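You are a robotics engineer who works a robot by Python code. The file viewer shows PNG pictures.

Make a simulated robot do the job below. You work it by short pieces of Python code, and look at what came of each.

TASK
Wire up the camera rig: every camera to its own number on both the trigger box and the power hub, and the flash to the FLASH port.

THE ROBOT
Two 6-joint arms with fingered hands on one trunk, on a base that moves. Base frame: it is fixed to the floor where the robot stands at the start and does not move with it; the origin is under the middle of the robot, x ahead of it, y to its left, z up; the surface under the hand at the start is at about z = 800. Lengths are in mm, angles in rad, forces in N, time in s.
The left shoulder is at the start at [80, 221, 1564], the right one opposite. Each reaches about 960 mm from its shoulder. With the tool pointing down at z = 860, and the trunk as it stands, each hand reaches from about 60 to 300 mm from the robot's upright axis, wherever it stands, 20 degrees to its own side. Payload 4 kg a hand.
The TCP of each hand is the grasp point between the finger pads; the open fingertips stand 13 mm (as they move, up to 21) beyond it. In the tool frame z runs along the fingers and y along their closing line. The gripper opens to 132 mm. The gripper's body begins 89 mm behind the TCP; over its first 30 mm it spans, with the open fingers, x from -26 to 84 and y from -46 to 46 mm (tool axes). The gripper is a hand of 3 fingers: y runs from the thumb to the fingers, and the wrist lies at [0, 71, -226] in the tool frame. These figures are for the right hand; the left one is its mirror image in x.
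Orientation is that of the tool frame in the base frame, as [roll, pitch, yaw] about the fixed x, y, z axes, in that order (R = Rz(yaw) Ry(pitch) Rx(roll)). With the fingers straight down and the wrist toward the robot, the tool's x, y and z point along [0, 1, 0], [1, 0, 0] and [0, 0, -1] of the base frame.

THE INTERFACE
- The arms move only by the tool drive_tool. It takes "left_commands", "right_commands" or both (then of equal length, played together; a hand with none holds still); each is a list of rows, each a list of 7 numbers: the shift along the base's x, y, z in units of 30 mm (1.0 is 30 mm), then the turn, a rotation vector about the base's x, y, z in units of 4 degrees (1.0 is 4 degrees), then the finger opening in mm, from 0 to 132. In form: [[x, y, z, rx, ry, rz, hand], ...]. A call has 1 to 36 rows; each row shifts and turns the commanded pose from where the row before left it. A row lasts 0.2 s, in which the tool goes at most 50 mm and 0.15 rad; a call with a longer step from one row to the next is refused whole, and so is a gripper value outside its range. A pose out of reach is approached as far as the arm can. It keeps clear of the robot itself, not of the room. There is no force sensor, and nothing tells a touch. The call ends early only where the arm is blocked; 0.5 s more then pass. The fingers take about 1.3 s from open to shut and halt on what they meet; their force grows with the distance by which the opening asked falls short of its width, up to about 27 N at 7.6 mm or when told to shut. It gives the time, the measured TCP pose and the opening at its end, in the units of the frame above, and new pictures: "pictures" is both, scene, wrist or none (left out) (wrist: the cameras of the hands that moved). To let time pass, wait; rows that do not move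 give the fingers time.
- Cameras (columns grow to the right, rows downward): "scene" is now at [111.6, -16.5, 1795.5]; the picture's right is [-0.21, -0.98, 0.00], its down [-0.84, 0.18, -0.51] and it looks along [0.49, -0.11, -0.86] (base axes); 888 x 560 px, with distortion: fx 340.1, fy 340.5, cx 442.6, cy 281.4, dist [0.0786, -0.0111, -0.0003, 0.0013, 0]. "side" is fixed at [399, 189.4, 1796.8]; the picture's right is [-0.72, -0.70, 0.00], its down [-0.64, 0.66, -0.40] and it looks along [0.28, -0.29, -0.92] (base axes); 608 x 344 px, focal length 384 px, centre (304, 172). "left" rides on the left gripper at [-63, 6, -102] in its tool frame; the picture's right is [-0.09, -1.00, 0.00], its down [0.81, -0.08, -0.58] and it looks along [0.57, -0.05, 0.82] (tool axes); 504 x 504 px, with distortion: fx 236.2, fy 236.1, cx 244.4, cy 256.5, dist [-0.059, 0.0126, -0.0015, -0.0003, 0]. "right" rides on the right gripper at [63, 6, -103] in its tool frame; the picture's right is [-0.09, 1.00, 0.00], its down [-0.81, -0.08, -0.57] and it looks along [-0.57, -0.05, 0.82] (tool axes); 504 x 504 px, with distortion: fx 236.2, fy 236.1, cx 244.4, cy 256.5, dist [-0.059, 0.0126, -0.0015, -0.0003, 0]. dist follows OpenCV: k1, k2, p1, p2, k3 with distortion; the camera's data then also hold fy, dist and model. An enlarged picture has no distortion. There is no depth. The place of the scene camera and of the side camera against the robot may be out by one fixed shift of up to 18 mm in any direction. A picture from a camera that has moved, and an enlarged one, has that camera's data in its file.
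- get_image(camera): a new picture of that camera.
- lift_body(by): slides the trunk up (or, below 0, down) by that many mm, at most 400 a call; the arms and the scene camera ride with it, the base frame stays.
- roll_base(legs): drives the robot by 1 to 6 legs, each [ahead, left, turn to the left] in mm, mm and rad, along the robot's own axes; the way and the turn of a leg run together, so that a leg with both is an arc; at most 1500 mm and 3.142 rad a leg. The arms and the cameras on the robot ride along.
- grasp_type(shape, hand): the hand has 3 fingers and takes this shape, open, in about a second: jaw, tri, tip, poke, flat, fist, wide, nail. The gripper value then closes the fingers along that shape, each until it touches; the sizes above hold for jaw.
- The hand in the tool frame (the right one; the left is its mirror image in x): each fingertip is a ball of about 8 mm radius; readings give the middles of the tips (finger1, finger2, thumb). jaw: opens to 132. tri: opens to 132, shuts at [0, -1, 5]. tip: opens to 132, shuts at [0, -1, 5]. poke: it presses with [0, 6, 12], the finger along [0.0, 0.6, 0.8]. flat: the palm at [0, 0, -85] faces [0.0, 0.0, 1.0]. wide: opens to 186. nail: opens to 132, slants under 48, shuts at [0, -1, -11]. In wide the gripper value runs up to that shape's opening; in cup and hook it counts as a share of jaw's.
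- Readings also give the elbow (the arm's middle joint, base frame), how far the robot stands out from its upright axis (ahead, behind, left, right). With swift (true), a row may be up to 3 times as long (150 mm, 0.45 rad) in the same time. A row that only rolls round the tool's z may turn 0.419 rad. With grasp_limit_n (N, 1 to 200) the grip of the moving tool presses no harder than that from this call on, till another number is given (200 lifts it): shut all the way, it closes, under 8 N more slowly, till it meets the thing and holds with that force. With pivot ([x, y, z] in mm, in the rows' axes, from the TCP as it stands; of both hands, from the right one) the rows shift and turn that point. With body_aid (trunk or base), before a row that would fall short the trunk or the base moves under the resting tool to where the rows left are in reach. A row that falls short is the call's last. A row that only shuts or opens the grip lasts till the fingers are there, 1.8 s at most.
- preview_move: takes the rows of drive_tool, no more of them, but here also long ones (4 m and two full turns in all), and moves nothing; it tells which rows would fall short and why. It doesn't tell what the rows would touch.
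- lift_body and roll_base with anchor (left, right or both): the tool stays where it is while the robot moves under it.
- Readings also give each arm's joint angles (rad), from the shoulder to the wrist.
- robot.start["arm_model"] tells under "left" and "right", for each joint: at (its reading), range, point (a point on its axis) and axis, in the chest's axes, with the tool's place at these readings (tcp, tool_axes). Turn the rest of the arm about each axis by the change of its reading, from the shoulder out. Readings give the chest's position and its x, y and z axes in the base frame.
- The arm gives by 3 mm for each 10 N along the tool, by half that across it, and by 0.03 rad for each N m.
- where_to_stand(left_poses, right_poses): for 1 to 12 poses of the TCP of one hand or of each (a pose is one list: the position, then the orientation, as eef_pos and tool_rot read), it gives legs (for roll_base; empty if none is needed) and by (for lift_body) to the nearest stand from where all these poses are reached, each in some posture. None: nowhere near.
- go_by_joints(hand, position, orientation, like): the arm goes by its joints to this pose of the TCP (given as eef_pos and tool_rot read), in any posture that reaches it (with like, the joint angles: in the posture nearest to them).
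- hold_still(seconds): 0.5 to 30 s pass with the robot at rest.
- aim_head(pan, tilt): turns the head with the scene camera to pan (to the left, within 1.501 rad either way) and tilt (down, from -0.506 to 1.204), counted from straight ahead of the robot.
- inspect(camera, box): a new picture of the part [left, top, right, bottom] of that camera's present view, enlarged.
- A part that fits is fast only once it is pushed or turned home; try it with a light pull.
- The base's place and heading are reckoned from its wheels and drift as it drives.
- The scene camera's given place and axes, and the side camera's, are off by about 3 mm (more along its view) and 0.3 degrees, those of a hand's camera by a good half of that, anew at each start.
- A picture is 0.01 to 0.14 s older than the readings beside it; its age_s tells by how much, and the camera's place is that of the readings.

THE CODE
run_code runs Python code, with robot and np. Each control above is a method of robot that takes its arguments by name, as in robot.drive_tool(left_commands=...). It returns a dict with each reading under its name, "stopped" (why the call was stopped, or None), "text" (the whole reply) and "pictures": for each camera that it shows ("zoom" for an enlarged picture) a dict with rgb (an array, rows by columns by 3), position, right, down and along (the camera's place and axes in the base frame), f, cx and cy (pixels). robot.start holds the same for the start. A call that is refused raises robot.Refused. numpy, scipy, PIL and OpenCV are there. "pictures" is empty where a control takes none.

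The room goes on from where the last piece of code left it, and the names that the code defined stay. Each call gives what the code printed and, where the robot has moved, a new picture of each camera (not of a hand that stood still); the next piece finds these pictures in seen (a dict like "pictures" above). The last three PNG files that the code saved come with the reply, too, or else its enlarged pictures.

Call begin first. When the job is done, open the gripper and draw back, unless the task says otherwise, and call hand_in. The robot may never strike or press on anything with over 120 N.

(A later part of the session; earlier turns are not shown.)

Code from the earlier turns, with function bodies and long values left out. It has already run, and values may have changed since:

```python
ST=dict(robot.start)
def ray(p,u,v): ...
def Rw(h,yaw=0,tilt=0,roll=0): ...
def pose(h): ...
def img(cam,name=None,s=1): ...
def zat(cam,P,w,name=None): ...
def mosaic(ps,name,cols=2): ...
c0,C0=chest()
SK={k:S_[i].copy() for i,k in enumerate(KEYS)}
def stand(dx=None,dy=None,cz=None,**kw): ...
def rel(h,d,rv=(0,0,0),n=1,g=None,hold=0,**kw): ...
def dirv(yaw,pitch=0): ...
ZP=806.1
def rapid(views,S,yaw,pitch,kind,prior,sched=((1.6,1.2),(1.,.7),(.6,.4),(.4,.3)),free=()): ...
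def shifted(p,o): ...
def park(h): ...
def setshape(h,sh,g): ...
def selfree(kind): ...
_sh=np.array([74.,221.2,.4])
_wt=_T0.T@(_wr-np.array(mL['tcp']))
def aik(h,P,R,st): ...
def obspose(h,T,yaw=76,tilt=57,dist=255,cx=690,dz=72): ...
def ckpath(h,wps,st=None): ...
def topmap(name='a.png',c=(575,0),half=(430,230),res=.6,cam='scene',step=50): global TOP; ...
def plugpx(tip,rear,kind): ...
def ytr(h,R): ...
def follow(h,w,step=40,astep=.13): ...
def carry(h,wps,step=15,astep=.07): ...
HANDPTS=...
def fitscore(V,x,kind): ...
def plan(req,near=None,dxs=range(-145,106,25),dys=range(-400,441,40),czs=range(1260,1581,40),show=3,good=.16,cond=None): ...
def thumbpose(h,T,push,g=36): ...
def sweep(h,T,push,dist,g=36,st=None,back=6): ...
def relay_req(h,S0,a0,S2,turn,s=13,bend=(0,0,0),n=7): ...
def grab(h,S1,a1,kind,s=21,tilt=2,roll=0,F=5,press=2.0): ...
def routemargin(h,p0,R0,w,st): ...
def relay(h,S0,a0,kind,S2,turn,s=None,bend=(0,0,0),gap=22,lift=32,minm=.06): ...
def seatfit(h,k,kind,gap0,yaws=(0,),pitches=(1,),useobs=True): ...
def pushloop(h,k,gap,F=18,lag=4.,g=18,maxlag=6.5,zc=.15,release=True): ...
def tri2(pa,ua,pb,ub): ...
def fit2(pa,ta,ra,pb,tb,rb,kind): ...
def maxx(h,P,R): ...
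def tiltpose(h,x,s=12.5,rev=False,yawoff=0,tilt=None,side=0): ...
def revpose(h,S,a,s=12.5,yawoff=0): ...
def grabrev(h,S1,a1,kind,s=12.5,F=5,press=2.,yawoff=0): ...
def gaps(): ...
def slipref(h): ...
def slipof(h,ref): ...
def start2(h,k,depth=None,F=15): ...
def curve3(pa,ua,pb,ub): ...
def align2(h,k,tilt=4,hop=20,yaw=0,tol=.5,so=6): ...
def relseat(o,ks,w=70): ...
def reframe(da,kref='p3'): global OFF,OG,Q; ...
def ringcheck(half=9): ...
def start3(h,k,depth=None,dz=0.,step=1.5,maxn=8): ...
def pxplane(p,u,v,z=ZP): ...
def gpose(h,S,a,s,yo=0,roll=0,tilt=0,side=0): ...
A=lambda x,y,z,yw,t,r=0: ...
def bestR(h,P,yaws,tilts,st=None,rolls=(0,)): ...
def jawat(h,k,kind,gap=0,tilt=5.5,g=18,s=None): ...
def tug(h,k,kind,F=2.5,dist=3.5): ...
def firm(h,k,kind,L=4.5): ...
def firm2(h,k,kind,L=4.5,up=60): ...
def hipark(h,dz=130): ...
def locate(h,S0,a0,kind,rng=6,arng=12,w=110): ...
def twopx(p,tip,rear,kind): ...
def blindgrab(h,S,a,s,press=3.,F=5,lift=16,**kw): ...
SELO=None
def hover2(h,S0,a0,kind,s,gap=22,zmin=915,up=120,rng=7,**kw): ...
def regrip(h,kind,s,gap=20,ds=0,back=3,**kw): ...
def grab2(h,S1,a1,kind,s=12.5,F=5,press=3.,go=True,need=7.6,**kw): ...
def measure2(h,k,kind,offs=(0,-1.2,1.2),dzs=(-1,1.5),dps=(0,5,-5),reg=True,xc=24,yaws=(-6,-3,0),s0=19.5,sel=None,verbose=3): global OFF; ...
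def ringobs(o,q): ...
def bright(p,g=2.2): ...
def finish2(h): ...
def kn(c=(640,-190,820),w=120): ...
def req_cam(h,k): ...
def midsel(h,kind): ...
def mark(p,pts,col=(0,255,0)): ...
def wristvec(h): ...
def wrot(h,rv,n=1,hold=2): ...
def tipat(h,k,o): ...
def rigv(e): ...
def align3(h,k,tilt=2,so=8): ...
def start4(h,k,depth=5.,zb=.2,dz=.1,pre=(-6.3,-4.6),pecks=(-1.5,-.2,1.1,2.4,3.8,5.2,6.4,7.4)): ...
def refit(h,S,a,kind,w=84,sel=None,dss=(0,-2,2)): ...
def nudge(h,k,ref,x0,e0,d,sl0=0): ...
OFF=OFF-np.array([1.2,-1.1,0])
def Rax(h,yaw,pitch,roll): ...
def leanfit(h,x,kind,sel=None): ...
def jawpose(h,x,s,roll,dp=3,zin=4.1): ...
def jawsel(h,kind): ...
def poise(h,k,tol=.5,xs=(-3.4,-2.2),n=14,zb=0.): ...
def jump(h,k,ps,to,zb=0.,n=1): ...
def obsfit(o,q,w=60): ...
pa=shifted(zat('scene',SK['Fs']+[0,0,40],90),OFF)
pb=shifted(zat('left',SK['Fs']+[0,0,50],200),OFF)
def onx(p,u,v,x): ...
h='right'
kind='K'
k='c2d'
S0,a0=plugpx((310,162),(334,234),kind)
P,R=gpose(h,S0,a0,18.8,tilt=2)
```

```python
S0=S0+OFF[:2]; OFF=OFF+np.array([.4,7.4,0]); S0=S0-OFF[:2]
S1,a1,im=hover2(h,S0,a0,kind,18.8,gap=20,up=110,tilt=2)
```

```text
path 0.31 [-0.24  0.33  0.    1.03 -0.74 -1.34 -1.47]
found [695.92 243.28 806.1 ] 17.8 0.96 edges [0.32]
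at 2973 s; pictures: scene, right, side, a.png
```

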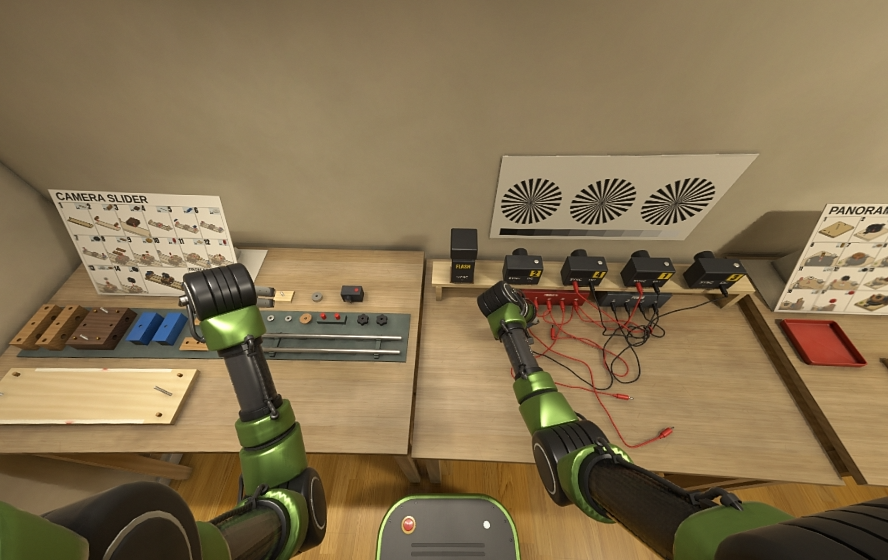

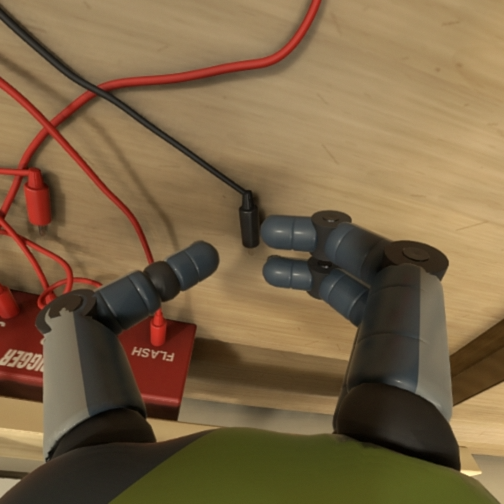

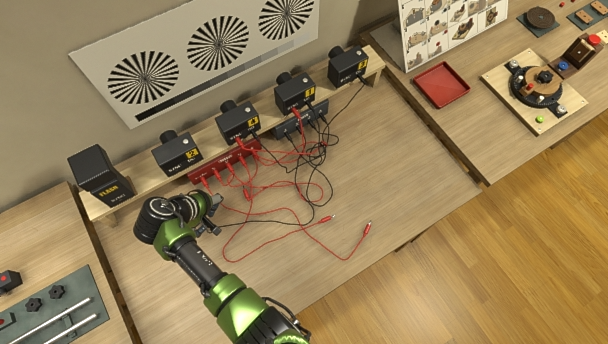

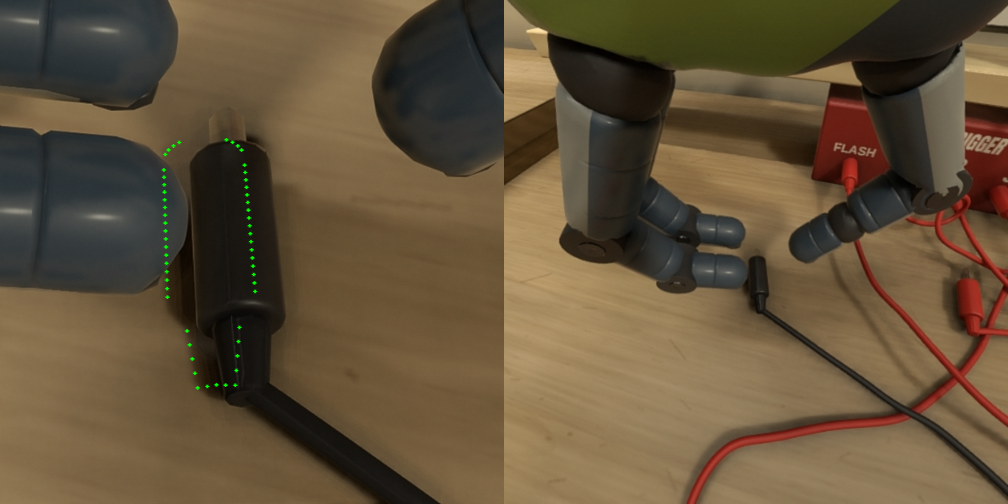

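```python
S1,a1,im=refit(h,S1+4.0*dirv(a1-90)-.5*dirv(a1),a1+.5,kind,dss=(0,-1,1)); mosaic([im],'a.png',1)
```

```text
refit [696.04 239.44 806.1   17.64  -0.  ] [np.float64(1.23), np.float64(1.23), np.float64(1.23)]
at 2973 s; pictures: a.png
```

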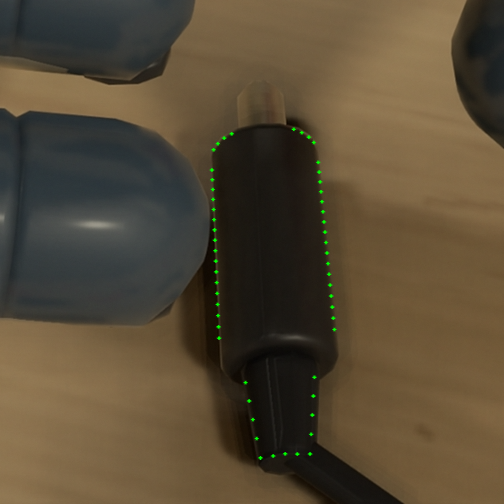

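```python
gi=grab2(h,S1,a1,kind,s=18.6,tilt=2,press=3.6,F=5.5); mosaic(gi,'a.png',3)
```

```text
grab [695.36 239.77 806.1 ] 17.4 0.89 0.94 [ -0.96   0.96 -14.15]
grab [696.5  238.67 806.1 ] 17.5 0.95 0.96 [ 1.02 -1.03 -7.65]
grab [695.86 238.56 806.1 ] 17.5 0.95 0.96 [ 0.    0.62 -6.74]
down [679.94 232.65 797.4 ]
shut [680.08 234.96 797.3 ] 8.7
gap 6.9
at 2981 s; pictures: scene, right, side, a.png
```

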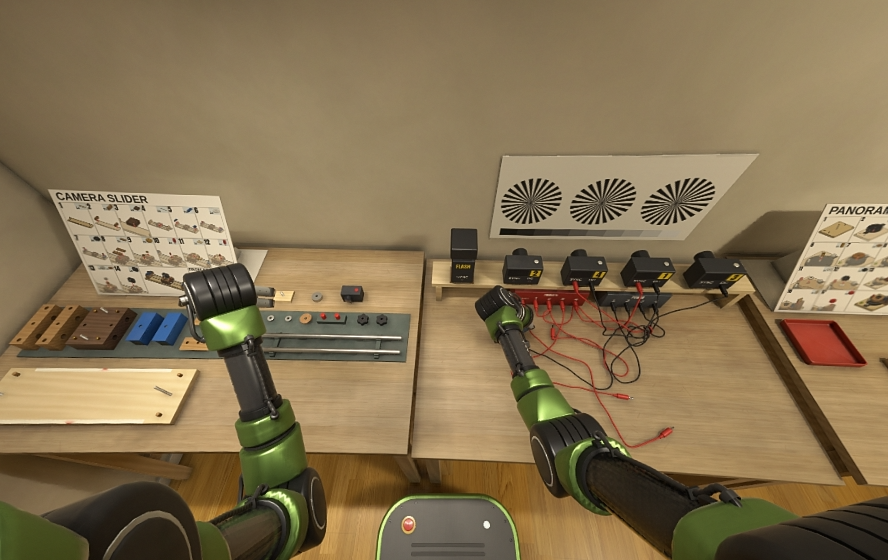

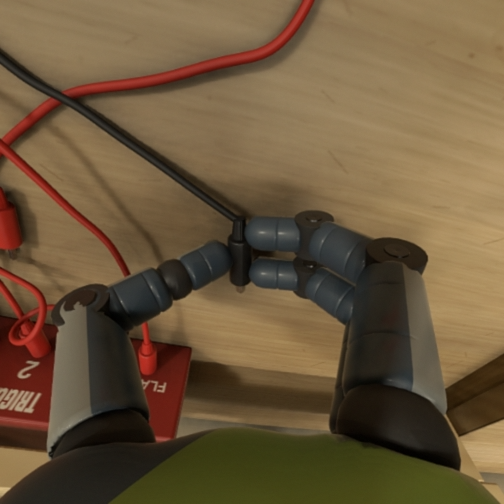

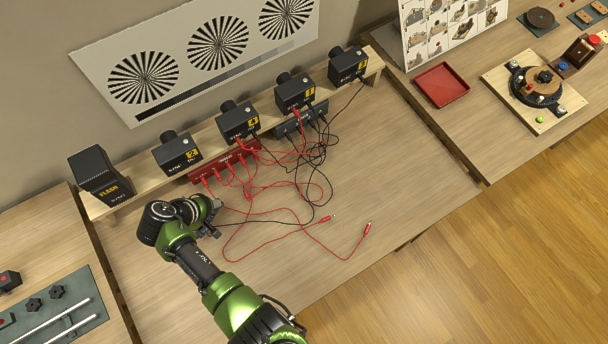

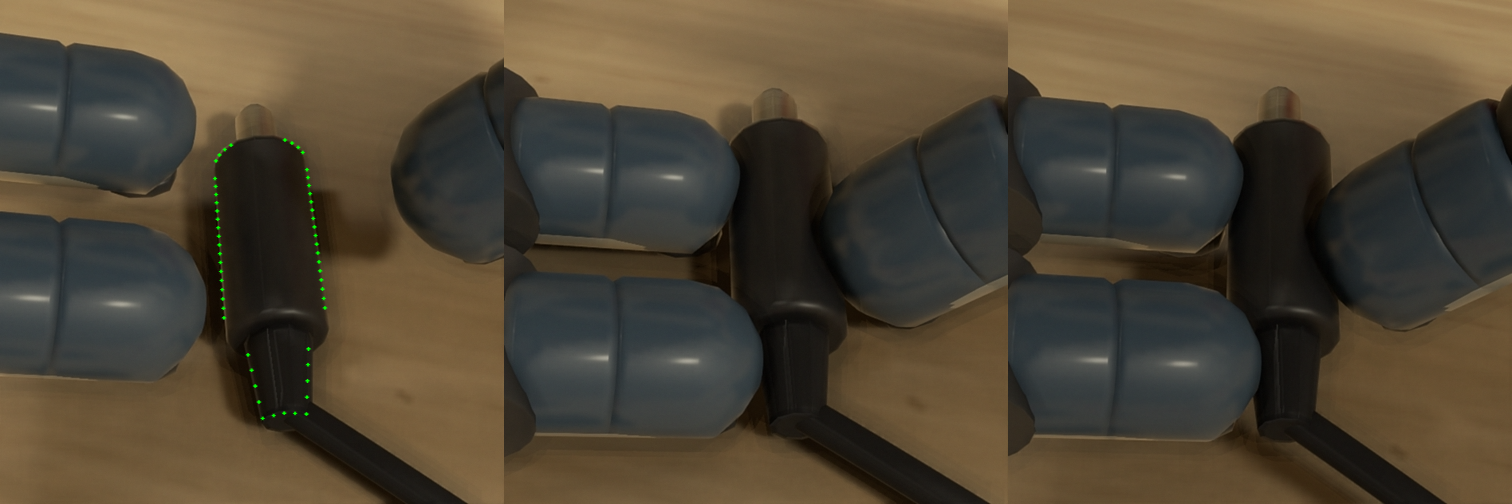

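```python
rel(h,[0,0,799.8-pose(h)[0][2]],n=2,hold=2); rel(h,[0,0,0],g=20,hold=2); p0,R0=pose(h); y=ytr(h,R0)[0]; rel(h,[0,0,14]-2*dirv(y),n=2,hold=3)
S1,a1,im=refit(h,np.r_[(p0+17*dirv(y))[:2],ZP],y,kind,dss=(0,-2,2)); mosaic([im],'a.png',1)
```

```text
refit [694.77 238.08 806.1   16.71  -0.  ] [np.float64(0.67), np.float64(0.68), np.float64(0.66)]
at 2984 s; pictures: scene, right, side, a.png
```

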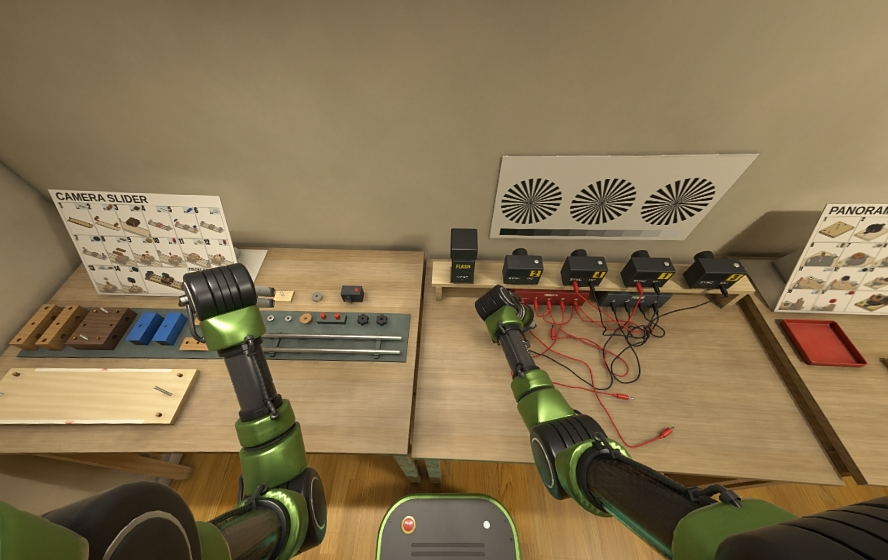

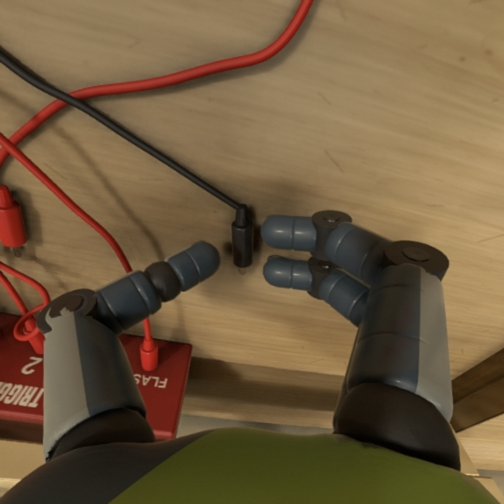

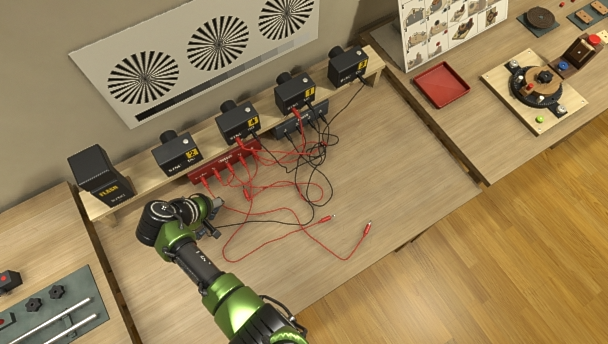

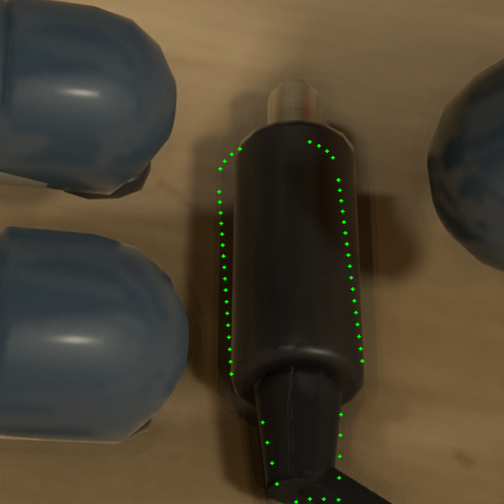

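```python
S1,a1,im=refit(h,S1+1.5*dirv(a1-90)+2.1*dirv(a1),a1-2.5,kind,dss=(0,-.7,.7))
gi=grab2(h,S1,a1,kind,s=19.4,tilt=2,press=3.8,F=5.5); mosaic([im]+gi,'a.png',2)
```

```text
refit [696.96 236.77 806.1   12.02  -0.  ] [np.float64(1.23), np.float64(1.23), np.float64(1.23)]
grab [696.12 236.96 806.1 ] 12.1 0.91 0.92 [ -1.3    0.27 -13.74]
grab [696.75 236.93 806.1 ] 11.9 0.95 0.93 [ 0.51 -0.04 -7.35]
down [678.22 233.77 797.5 ]
shut [680.28 232.53 797.5 ] 7.9
gap 7.0
at 2990 s; pictures: scene, right, side, a.png
```

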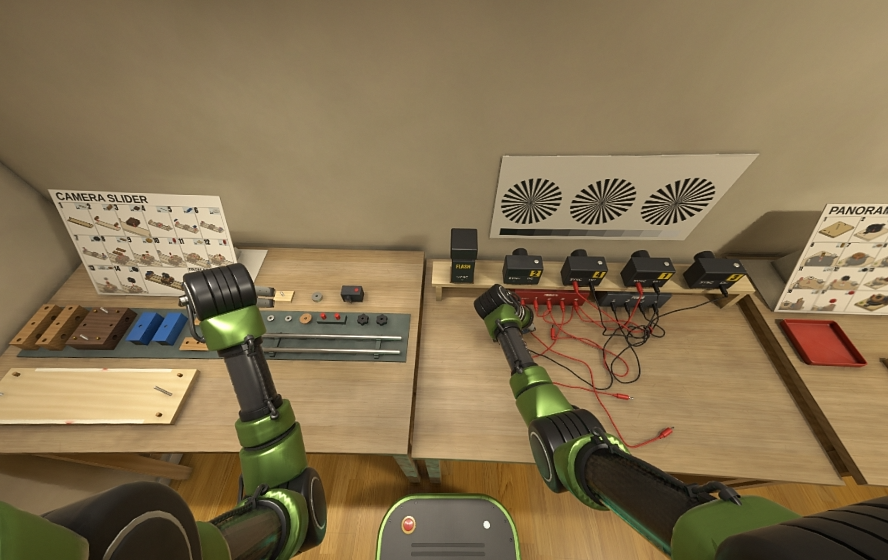

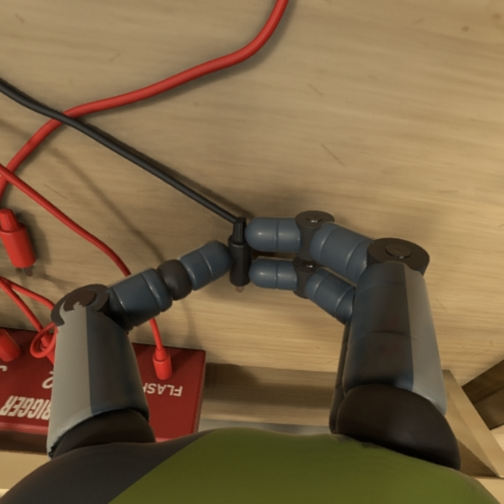

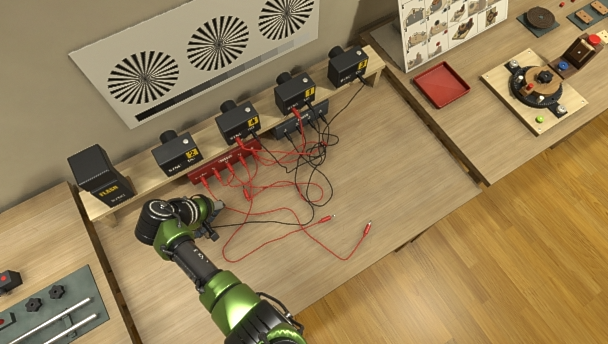

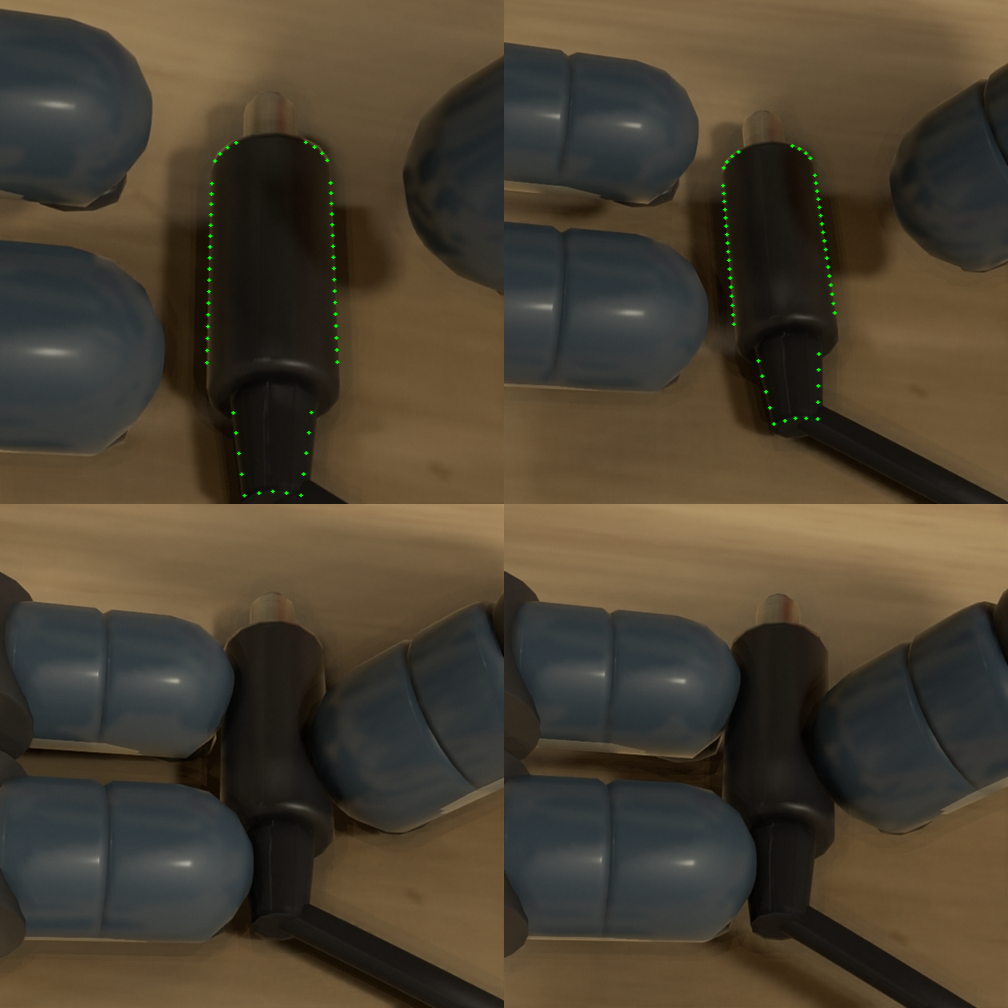

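```python
def setdown_refit(h,kind,s,back=2):
    rel(h,[0,0,799.8-pose(h)[0][2]],n=2,hold=2); rel(h,[0,0,0],g=20,hold=2); p0,R0=pose(h); y=ytr(h,R0)[0]; rel(h,[0,0,14]-back*dirv(y),n=2,hold=3)
    S=np.r_[(p0+s*dirv(y))[:2],ZP]; p=zat(h,S-10*dirv(y),84); V=[(p,SELO or selfree(kind))]; c=[]
    for ds in (0,-2,2):
      for dl in (0,-1.5,1.5):
        for da in (0,-5,5):
            x,q,ims=rapid(V,S+ds*dirv(y)+(dl+da*.25)*dirv(y+90),y+da,0,kind,[3,3,.02,5,.02],sched=((1.6,1.2),(1.,.7),(.5,.35))); c.append((fitscore(V,x,kind)[0]+.3*q,x,ims))
    sc,x,ims=max(c,key=lambda r:r[0]); print('refit',x,round(sc,2)); assert sc>1.0; return x[:3],x[3],ims[0]
S1,a1,im=setdown_refit(h,kind,18)
gi=grab2(h,S1,a1,kind,s=21,tilt=2,press=3.4,F=5.5,roll=1.5); mosaic([im]+gi,'a.png',2); print(ST[h+'_fingertips'])
```

```text
refit [695.69 233.21 806.1    5.01  -0.  ] 1.21
grab [695.05 233.47 806.1 ] 5.6 0.89 0.93 [ -0.85  -0.4  -13.12]
grab [695.41 233.08 806.1 ] 5.6 0.89 0.92 [ 0.6  -0.49 -6.99]
down [673.92 232.38 798.6 ]
shut [675.5  231.85 797.3 ] 6.2
shut [675.77 231.6  797.  ] 6.7
shut [675.87 230.8  796.9 ] 8.9
gap 7.3
[[11.8, 11.3, -11.1], [-12.0, 11.1, -10.8], [0.9, -12.0, -13.1]]
at 3007 s; pictures: scene, right, side, a.png
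```

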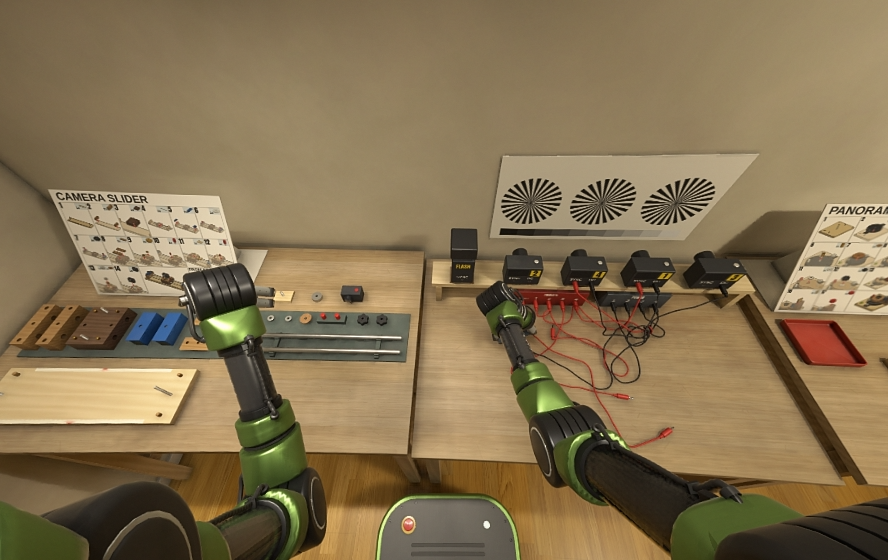

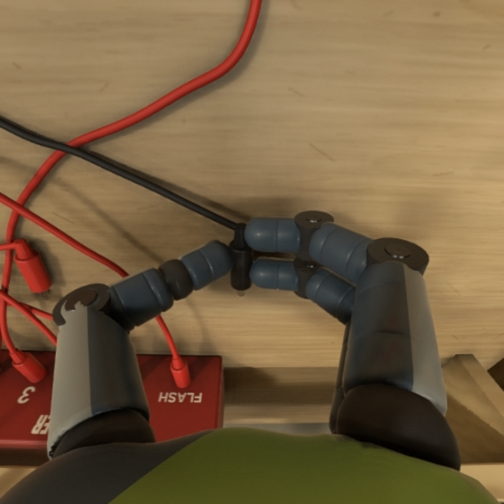

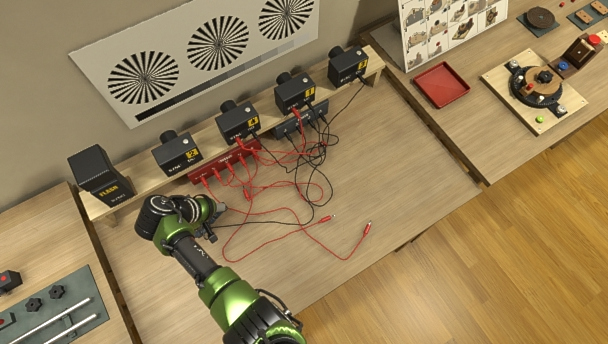

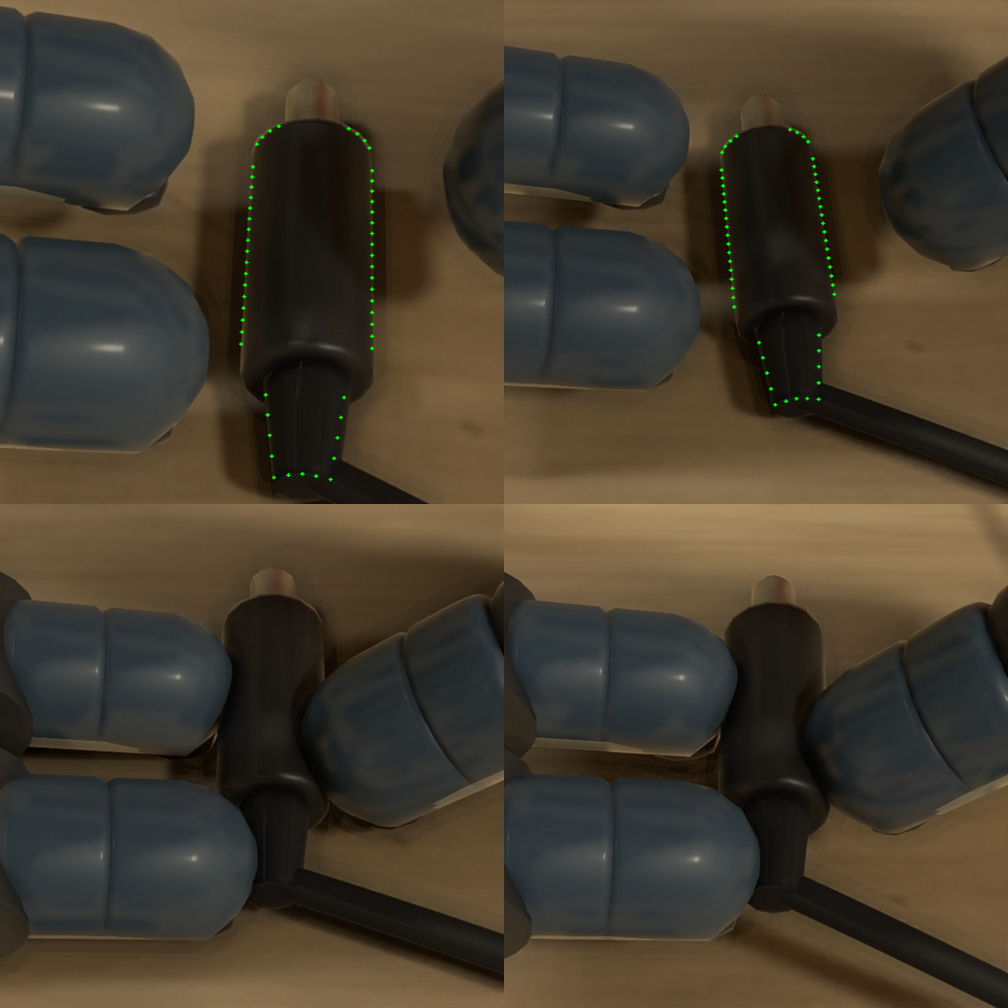

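```python
res=[]
for yw in (50,60,70):
    Sx=np.array([660,285.]); d=dirv(yw); Pn,Rn=gpose('left',Sx,yw,13,tilt=1.5)
    Bp=np.r_[Sx,860]-135*d; Bh=np.r_[Sx,905]-125*d; Aj=np.r_[Sx,818]-20*d
    req=[('left',Pn,Rn),('left',Pn+[0,0,38],Rn),('left',Pn+[0,0,75],Rw('left',yw,0,-14)),('right',Bp,Rw('right',min(yw,55),25,10)),('right',Bh,Rw('right',min(yw,55),20,10)),('left',Aj,Rax('left',yw,-20,-14)),('left',Aj+[0,0,35],Rax('left',yw,-20,-20))]
    st,m=plan(req,czs=range(1440,1601,20),dys=range(-200,521,40),dxs=(30,55,80,103),good=.25)
    print(yw,[round(float(aik(hh,a,b_,st)[0]),2) for hh,a,b_ in req])
plan(req_cam('left',k),czs=range(1400,1581,20),dys=range(-300,661,40),good=.15)
```

```text
plan [(0.09, [103, 0, 1500]), (0.08, [103, 40, 1500]), (0.09, [103, -40, 1480])]
50 [0.09, 0.13, 0.12, 0.19, 0.19, 0.11, 0.13]
plan [(0.08, [103, -80, 1480]), (0.07, [103, -120, 1460]), (0.05, [103, -40, 1480])]
60 [0.09, 0.1, 0.08, 0.15, 0.15, 0.11, 0.1]
plan [(0.0, [103, -40, 1480]), (0.02, [103, -120, 1460]), (-0.0, [103, -80, 1480])]
70 [0.05, 0.02, 0.0, 0.25, 0.24, 0.14, 0.04]
plan [(0.19, [105, 60, 1480]), (0.15, [105, 60, 1460]), (0.16, [80, 60, 1440])]
at 3007 s; pictures: none, as the robot has not moved
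```

```python
def armpts(h,P,R,st):
    m,q=aik(h,P,R,st)
    if q is None: return None
    w=np.array(_wt)*([-1,1,1] if h=='right' else 1); W=np.array(P)+R@w; sh=np.array([st[0]+5,st[1],st[2]-3])+C0@(_sh*([1,-1,1] if h=='right' else 1))
    return np.array([P+R@[0,0,-60],P+R@[0,20,-140],W,.75*W+.25*sh,.5*W+.5*sh])
def sep(a,b): return min(np.linalg.norm(p-q) for p in np.vstack([a,(a[1:]+a[:-1])/2]) for q in np.vstack([b,(b[1:]+b[:-1])/2]))
res=[]
for Sx in ([600,320],[560,310],[630,300]):
  for yw in (60,75,90):
    Sx=np.array(Sx,float); d=dirv(yw); Pn,Rn=gpose('left',Sx,yw,13,tilt=1.5); yb=min(yw,60)
    Bp=np.r_[Sx,860]-135*d; Bh=np.r_[Sx,905]-125*d; Aj=np.r_[Sx,818]-20*d
    req=[('left',Pn,Rn),('left',Pn+[0,0,30],Rn),('left',Pn+[0,0,75],Rw('left',yw,-5,-18)),('right',Bp,Rw('right',yb,30,15)),('right',Bh,Rw('right',yb,25,15)),('left',Aj,Rax('left',yw,-20,-14)),('left',Aj+[0,0,35],Rax('left',yw,-20,-20))]
    best=max(((min(aik(hh,a,b_,st)[0] for hh,a,b_ in req),st) for st in [(x,y,z) for x in (60,103) for y in range(-80,321,50) for z in range(1460,1601,20)]),key=lambda r:r[0])
    st=best[1]; a=armpts(*req[2],st); b=armpts(*req[3],st); print(Sx,yw,round(best[0],2),st,round(sep(a,b)) if a is not None and b is not None else None)
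```

```text
[600. 320.] 60 0.14 (103, 20, 1540) 162
[600. 320.] 75 0.08 (103, -80, 1520) 163
[600. 320.] 90 0.05 (103, -30, 1520) 162
[560. 310.] 60 0.14 (103, 20, 1560) 162
[560. 310.] 75 0.13 (103, -30, 1560) 163
[560. 310.] 90 0.09 (103, 20, 1560) 162
[630. 300.] 60 0.12 (103, -80, 1500) 162
[630. 300.] 75 0.04 (103, -30, 1500) 163
[630. 300.] 90 0.02 (103, -30, 1500) 162
at 3007 s; pictures: none, as the robot has not moved
```

```python
P,R=gpose(h,[632,298]-OFF[:2],58,20,tilt=1.5)
w=[A(660,245,822,25,2),(np.array([P[0],P[1],822.]),R),(P+[0,0,1.8],R)]; m=ckpath(h,w); print(m); assert m[0]>.02
ok=carry(h,w,step=8,astep=.06); rel(h,[0,0,0],g=21,hold=2); rel(h,[0,0,14],n=2,hold=3); a_=img(h)
rel(h,[-20,-10,90],n=4); park(h); topmap('a.png',c=(600,150),half=(330,200))
```

```text
(0.3, array([-0.32,  0.06,  0.  ,  1.4 , -0.62, -1.03, -2.04]))
carried to [620.11 274.64 801.7 ] 7.2
at 3019 s; pictures: scene, right, side, a.png
```

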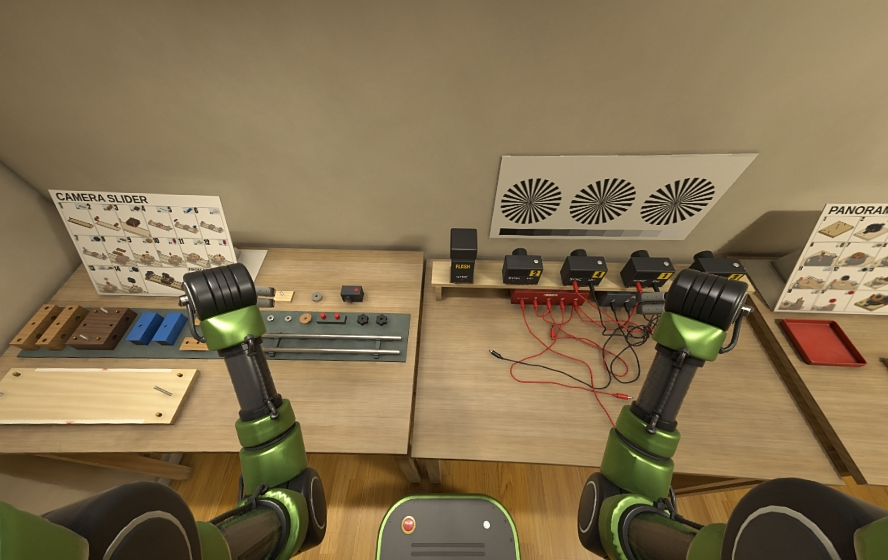

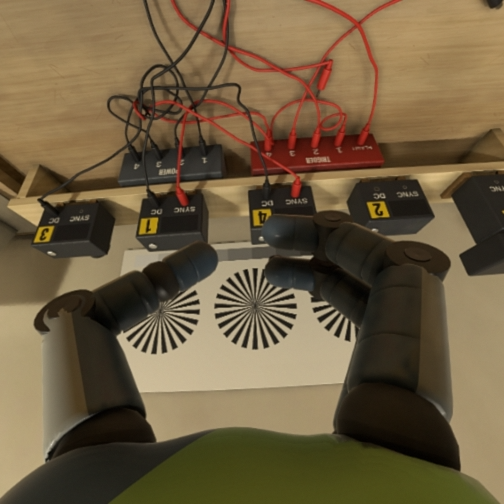

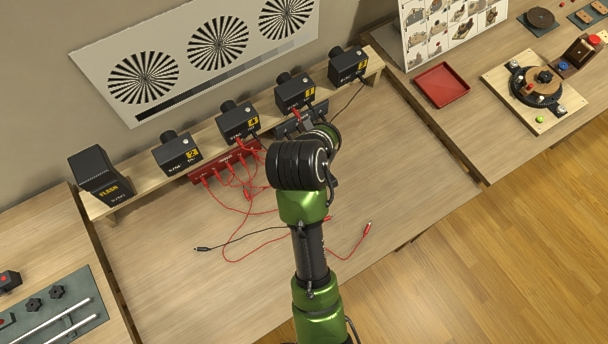

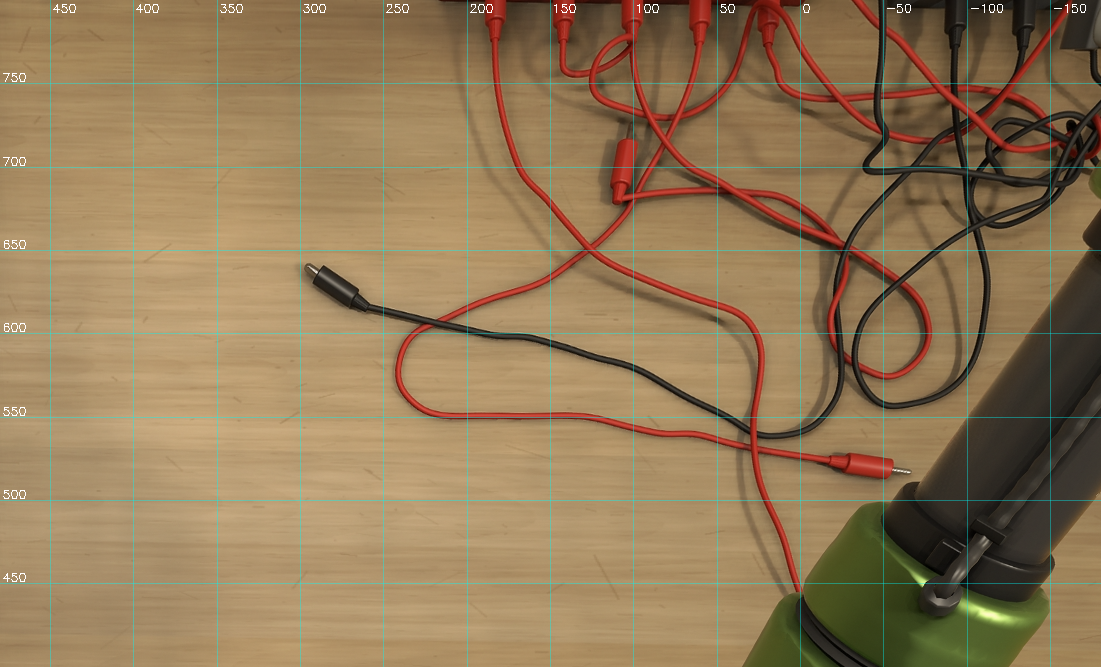

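```python
S0,a0=plugpx((306,266),(367,308),kind); Strue=S0+OFF[:2]; print(Strue,a0); h='left'
Pn,Rn=gpose(h,S0,a0,13,tilt=1.5); d=dirv(70); Bp=np.r_[S0,855]-140*d; Bh=np.r_[S0,905]-128*d; Aj=np.r_[S0,818]-20*d
req=[('left',Pn,Rn),('left',Pn+[0,0,38],Rn),('left',Pn+[0,0,80],Rw('left',65,-3,-18)),('right',Bp,Rw('right',60,25,15)),('right',Bh,Rw('right',60,22,15)),('left',Aj,Rax('left',62,-20,-14)),('left',Aj+[0,0,35],Rax('left',62,-20,-20))]
st,m=plan(req,czs=range(1460,1581,10),dys=range(-120,161,20),dxs=(90,104),good=.25); print([round(float(aik(hh,a,b_,st)[0]),2) for hh,a,b_ in req])
def refix(half=20):
    global OFF
    out=ringcheck(half=half); v=np.array(list(out.values())).mean(0); OFF=OFF-np.array([v[1]/1.2,v[0],0]); print('OFF',OFF)
stand(*st); refix(); mosaic([img('left')],'a.png',1)
```

```text
[635.2  288.85] 55.45163294398875
plan [(0.1, [104, 0, 1520]), (0.11, [104, -60, 1510]), (0.1, [104, 20, 1520])]
[0.1, 0.12, 0.11, 0.33, 0.32, 0.18, 0.13]
base [112.38   9.17   0.03] chest [ 110.88    9.41 1520.  ]
{'Fs': [7.4, 2.0], 'c2s': [7.8, 1.6], 'c2d': [8.0, 1.8], 'c3s': [7.7, 1.2]} slope [0.   1.52]
OFF [-0.02 -2.23  0.  ]
at 3023 s; pictures: scene, right, left, side, a.png
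```

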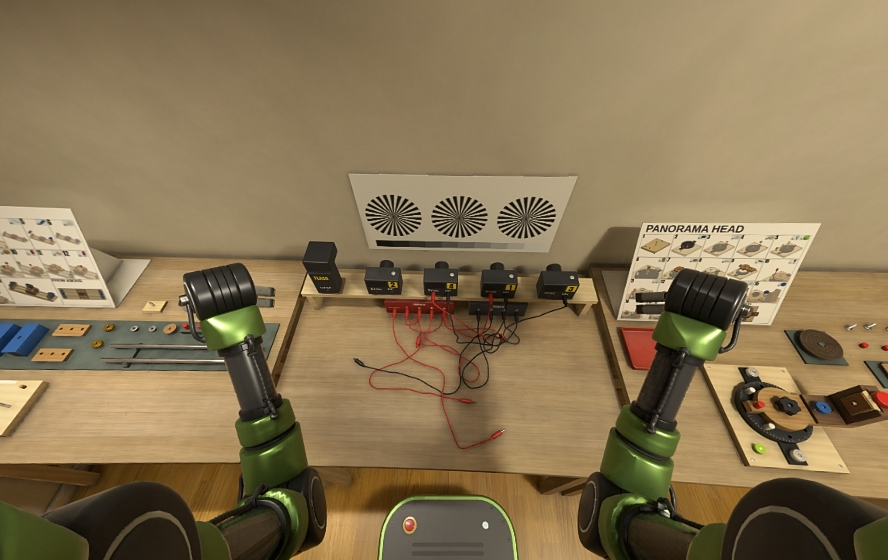

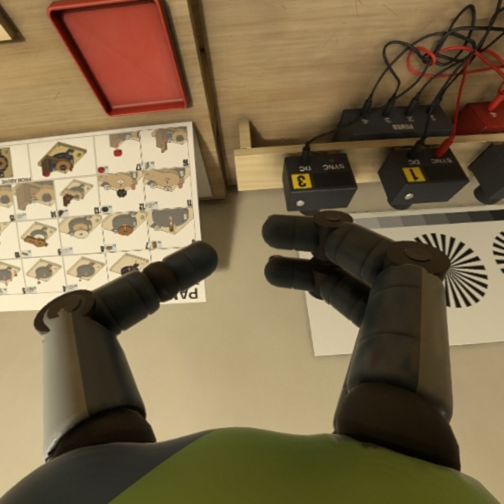

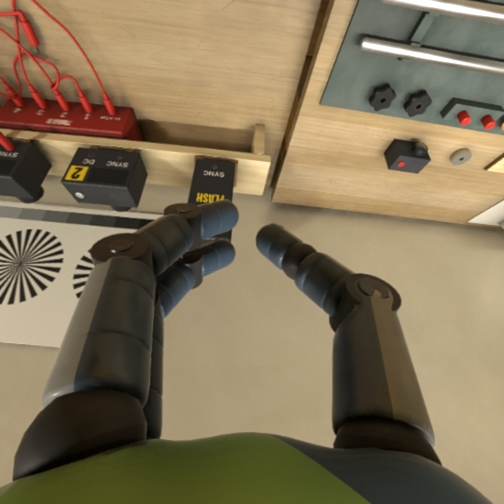

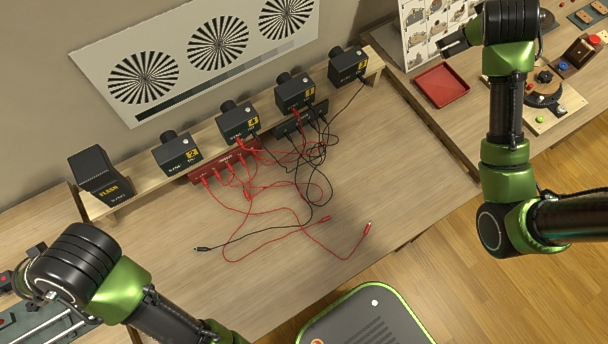

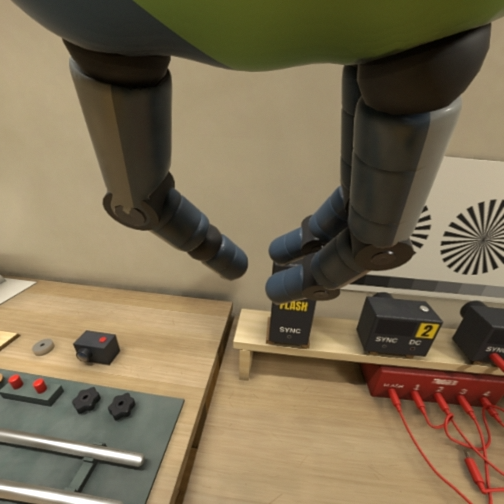

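```python
S0=Strue-OFF[:2]; Pn,Rn=gpose(h,S0,a0,13,tilt=1.5)
w=[(np.array([600,330,960.]),Rw(h,25,10,-15)),(Pn+[-8,0,75],Rw(h,a0,1.5,-12)),(Pn+[0,0,30],Rn)]; m=ckpath(h,w+[(Pn,Rn)]); print(m); assert m[0]>.02
setshape(h,'nail',20); follow(h,w); rel(h,[0,0,0],hold=2)
def multifit(h,S,y,kind,dss=(0,-3,3),dls=(0,-2.5,2.5),das=(0,-5,5),w=90):
    S=np.r_[np.array(S)[:2],ZP]; p=zat(h,S-10*dirv(y),w); V=[(p,SELO or selfree(kind))]; c=[]
    for ds in dss:
      for dl in dls:
        for da in das:
            x,q,ims=rapid(V,S+ds*dirv(y)+(dl+da*.25)*dirv(y+90),y+da,0,kind,[3,3,.02,5,.02],sched=((1.6,1.2),(1.,.7),(.5,.35))); c.append((fitscore(V,x,kind)[0]+.3*q,x,ims))
    sc,x,ims=max(c,key=lambda r:r[0]); print('fit',x,round(sc,2)); return x[:3],x[3],sc,ims[0]
S1,a1,sc,im=multifit(h,S0,a0,kind); mosaic([im],'a.png',1)
if sc>1.05: gi=grab2(h,S1,a1,kind,s=13,tilt=1.,press=3.2,F=5.5); mosaic([im]+gi,'a.png',2)
```

```text
(0.1, array([ 0.  ,  0.46,  0.  ,  0.68, -0.41, -1.75, -0.54]))
fit [634.34 292.76 806.09  55.57  -0.  ] 1.25
grab [634.29 293.56 806.1 ] 55.7 0.91 0.96 [ -0.03   1.43 -14.78]
grab [634.73 292.75 806.1 ] 55.6 0.87 0.94 [-0.75  0.34 -7.55]
down [627.62 281.27 797.5 ]
shut [627.79 281.42 797.3 ] 8.9
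gap 8.4
at 3037 s; pictures: scene, left, side, a.png
```

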